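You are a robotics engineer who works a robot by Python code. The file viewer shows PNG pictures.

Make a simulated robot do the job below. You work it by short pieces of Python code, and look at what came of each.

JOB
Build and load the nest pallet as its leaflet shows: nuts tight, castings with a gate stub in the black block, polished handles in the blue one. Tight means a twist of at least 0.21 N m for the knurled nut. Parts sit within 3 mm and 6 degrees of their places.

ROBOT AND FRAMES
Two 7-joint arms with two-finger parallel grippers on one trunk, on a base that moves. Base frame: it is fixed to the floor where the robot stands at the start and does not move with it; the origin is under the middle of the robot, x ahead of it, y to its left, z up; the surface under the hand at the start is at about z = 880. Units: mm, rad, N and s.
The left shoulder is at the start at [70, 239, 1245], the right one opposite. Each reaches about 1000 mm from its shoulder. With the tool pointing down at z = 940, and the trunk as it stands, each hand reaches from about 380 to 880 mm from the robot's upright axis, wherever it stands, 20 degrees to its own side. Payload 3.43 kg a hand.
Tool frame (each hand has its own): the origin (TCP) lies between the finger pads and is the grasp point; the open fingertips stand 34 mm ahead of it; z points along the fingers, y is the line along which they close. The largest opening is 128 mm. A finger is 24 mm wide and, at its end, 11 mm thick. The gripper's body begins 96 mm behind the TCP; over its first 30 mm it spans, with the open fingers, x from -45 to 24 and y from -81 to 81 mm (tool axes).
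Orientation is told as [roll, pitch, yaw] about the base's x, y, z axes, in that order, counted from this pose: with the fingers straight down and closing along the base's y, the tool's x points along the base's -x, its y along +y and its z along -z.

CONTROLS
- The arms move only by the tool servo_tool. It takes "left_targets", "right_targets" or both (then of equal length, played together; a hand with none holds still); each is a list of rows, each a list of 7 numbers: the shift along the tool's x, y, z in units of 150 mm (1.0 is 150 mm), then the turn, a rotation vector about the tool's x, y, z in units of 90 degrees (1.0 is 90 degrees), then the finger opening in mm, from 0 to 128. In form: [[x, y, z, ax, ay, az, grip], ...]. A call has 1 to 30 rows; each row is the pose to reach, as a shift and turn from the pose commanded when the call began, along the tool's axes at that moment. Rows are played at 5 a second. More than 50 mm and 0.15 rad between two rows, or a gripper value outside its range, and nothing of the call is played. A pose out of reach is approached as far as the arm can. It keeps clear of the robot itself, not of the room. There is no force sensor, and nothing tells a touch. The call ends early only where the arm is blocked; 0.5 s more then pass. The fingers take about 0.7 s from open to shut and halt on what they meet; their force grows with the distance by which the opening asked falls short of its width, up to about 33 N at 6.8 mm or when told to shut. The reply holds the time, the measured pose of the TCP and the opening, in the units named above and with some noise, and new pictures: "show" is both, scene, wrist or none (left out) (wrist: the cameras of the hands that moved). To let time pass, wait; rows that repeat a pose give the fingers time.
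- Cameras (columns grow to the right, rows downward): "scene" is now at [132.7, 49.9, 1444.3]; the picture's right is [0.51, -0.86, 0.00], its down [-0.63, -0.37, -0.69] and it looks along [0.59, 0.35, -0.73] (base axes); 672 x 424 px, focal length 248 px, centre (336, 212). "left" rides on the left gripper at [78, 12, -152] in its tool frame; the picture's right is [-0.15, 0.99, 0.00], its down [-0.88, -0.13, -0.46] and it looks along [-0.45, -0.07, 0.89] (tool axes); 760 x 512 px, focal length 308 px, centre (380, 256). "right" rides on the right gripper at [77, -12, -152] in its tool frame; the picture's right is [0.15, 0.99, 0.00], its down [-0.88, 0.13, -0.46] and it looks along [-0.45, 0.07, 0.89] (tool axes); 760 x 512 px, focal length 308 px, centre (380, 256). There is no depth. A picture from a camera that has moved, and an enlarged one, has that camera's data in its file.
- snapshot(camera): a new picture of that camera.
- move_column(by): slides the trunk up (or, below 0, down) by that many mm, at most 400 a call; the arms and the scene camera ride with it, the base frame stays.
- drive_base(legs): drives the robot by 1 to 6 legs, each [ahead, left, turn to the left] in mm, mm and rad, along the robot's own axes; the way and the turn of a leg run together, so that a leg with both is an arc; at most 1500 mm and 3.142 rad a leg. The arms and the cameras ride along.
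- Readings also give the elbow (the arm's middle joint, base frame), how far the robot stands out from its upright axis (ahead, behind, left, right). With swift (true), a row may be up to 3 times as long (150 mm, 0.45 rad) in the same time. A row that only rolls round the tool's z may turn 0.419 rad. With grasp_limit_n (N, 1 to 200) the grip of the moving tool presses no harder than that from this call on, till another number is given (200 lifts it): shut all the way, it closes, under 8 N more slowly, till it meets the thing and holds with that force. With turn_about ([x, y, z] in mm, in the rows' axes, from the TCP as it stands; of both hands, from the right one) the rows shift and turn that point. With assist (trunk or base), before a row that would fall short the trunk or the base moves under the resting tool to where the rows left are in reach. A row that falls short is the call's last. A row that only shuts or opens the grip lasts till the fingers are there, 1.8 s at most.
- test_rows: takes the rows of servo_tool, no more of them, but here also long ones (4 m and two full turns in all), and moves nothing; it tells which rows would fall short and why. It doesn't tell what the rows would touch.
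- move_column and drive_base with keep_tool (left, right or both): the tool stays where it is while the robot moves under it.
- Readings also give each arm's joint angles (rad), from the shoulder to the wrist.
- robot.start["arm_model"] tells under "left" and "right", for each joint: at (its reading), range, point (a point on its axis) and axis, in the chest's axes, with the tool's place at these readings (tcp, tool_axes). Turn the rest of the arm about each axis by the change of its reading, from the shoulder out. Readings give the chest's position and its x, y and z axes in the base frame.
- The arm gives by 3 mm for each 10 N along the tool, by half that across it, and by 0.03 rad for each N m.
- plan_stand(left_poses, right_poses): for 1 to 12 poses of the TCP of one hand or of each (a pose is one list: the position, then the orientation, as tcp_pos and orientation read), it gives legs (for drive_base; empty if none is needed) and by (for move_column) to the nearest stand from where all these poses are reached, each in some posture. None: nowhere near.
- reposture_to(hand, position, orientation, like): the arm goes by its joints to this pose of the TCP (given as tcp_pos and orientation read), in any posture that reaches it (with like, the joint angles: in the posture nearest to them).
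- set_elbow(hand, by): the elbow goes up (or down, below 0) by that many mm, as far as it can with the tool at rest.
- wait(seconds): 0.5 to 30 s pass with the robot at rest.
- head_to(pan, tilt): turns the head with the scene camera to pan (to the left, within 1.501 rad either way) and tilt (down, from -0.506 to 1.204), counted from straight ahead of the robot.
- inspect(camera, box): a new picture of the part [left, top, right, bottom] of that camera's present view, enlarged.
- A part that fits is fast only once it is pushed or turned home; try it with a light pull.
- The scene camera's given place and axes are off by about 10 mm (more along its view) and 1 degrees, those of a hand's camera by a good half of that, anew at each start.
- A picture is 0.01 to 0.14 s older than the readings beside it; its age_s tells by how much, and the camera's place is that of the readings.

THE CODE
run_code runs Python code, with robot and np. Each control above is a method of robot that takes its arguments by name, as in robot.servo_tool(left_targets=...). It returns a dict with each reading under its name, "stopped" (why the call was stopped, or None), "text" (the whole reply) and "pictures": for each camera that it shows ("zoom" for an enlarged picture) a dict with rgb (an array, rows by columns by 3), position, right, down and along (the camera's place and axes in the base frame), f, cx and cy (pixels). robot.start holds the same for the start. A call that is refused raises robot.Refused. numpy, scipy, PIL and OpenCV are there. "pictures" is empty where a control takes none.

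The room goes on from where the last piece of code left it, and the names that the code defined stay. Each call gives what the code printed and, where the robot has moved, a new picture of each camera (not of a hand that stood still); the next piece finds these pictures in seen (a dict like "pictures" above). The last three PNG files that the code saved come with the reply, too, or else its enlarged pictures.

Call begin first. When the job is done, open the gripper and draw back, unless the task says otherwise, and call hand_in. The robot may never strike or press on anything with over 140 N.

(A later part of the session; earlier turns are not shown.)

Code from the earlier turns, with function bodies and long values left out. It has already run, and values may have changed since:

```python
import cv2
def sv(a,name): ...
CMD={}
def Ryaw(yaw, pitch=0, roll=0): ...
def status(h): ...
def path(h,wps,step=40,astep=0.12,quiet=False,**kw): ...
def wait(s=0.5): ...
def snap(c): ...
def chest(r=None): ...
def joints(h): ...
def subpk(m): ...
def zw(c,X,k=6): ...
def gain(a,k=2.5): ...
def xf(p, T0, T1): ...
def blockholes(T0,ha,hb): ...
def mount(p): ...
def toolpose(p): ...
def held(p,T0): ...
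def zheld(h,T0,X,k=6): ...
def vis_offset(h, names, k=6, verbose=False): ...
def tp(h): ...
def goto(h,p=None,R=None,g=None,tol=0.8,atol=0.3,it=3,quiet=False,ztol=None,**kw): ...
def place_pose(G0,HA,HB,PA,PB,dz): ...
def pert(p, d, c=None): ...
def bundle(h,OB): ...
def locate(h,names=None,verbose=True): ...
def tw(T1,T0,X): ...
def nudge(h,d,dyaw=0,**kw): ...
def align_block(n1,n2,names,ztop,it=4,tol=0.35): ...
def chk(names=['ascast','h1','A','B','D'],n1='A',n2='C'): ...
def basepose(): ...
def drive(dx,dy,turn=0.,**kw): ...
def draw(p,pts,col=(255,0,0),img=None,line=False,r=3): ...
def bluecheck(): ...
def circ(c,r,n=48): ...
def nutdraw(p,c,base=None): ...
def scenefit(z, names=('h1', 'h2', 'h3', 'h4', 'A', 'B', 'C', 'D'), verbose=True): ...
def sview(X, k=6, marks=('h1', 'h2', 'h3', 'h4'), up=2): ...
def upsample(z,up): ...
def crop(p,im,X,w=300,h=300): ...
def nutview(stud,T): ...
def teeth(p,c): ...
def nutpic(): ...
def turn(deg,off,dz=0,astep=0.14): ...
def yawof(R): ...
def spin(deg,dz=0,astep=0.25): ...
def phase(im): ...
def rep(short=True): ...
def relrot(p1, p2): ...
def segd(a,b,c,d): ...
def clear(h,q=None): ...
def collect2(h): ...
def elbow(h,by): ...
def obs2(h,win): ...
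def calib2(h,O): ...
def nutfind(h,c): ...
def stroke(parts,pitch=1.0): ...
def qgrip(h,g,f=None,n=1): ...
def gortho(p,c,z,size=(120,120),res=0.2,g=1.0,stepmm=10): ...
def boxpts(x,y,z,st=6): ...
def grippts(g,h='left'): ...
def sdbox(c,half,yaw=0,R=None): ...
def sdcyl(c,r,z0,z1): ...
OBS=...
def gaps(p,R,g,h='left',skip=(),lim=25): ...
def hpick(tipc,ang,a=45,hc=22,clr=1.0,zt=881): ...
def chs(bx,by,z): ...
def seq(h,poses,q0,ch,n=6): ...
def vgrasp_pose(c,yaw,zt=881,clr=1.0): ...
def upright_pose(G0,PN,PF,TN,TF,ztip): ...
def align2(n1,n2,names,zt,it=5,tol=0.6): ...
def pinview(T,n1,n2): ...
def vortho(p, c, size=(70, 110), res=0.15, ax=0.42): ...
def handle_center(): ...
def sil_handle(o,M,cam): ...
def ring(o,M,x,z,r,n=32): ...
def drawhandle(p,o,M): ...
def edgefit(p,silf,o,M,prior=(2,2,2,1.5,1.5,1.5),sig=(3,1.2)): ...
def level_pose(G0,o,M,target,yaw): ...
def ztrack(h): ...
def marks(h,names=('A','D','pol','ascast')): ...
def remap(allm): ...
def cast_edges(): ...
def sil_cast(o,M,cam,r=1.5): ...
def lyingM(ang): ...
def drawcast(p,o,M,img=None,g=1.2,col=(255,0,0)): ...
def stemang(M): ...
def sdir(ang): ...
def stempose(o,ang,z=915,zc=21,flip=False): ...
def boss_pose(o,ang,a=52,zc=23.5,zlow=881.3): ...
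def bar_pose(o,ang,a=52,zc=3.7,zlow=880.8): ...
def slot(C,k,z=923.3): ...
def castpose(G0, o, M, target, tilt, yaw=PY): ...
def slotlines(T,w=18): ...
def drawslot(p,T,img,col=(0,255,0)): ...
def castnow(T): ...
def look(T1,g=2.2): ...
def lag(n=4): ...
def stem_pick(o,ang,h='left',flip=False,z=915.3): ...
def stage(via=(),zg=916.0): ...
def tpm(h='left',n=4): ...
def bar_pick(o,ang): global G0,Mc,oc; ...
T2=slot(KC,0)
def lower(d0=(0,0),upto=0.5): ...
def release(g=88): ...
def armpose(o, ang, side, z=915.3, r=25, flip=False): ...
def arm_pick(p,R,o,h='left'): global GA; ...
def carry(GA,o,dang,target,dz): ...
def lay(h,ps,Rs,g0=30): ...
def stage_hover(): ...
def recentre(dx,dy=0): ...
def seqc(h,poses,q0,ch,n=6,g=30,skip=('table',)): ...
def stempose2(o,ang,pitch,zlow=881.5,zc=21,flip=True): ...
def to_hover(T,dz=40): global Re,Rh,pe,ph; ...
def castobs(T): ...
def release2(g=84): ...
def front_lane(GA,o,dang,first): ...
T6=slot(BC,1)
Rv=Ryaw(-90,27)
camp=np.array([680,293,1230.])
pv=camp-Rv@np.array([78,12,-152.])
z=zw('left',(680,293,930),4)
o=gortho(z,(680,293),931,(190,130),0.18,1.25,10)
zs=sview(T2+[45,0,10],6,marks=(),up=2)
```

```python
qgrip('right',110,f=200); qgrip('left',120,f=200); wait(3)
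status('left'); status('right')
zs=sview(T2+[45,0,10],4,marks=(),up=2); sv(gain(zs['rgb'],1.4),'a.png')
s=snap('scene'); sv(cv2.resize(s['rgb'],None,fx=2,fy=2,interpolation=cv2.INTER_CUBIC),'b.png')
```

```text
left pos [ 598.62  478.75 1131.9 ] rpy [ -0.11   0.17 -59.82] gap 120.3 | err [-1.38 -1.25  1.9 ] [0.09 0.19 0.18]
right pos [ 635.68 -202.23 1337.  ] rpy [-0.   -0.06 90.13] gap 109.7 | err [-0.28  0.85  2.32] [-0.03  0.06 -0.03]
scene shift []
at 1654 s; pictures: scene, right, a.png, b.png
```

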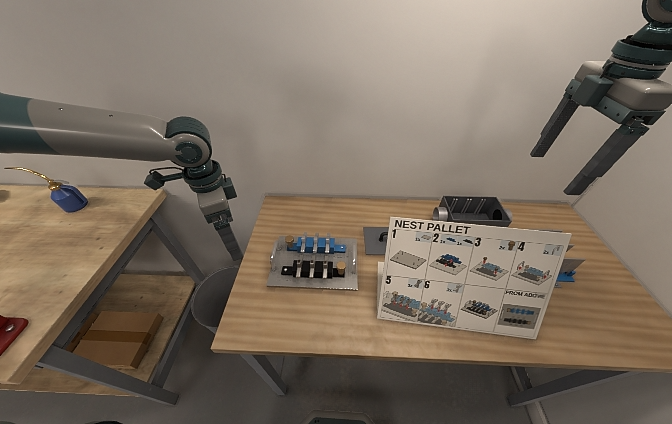

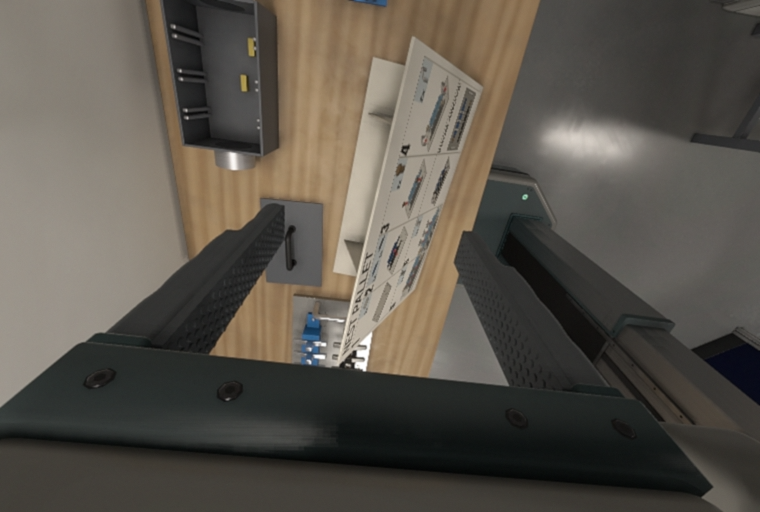

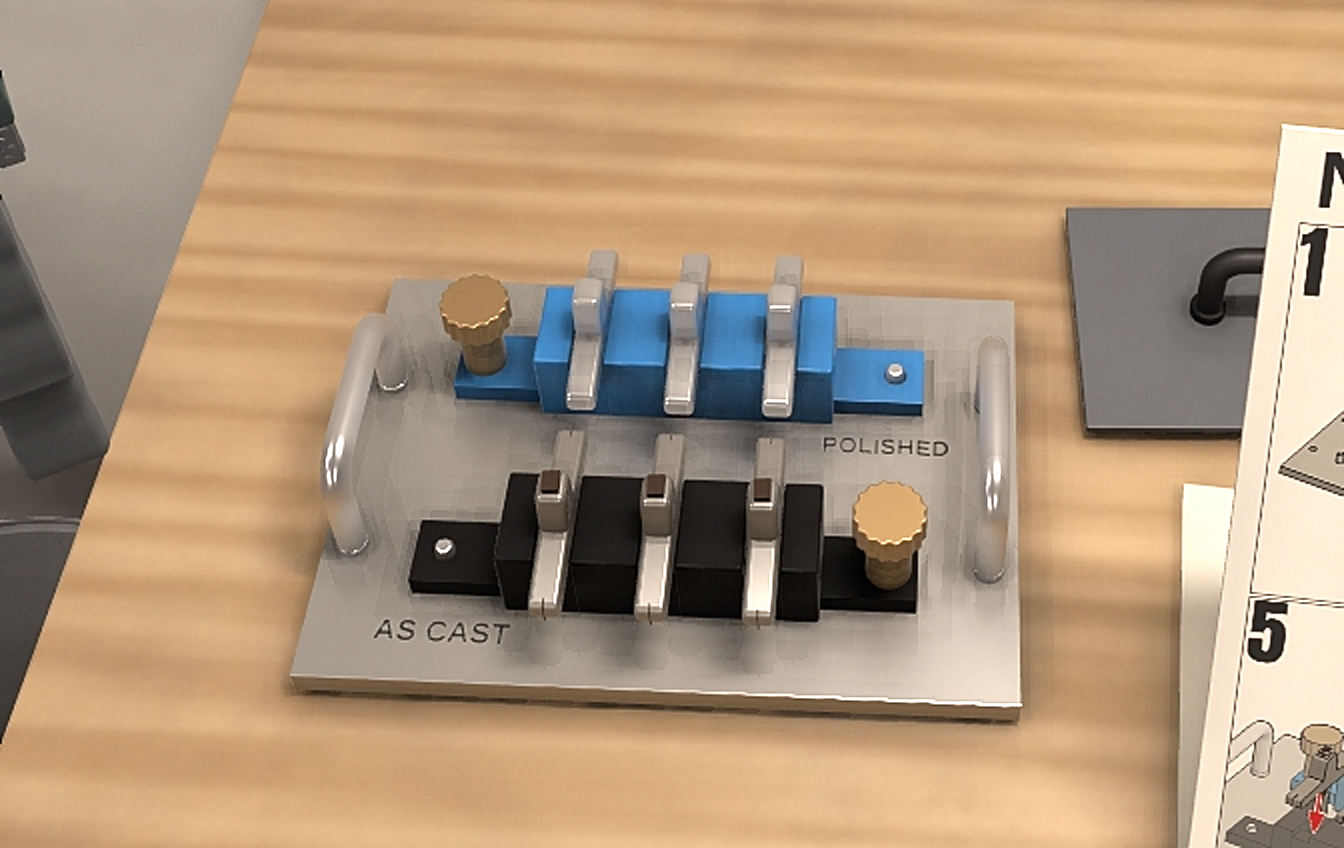

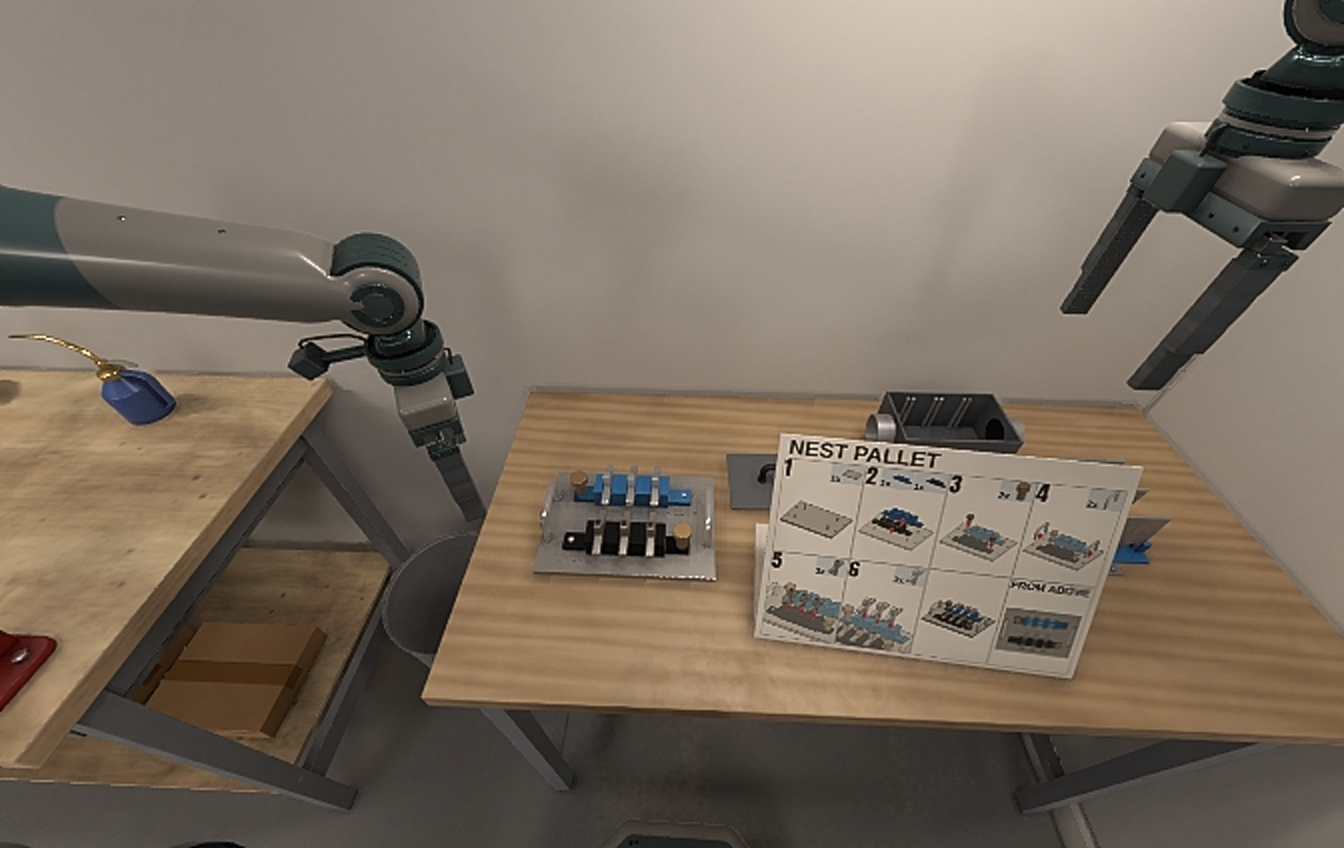

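Request:
hand_in()

```text
Handed in.
```

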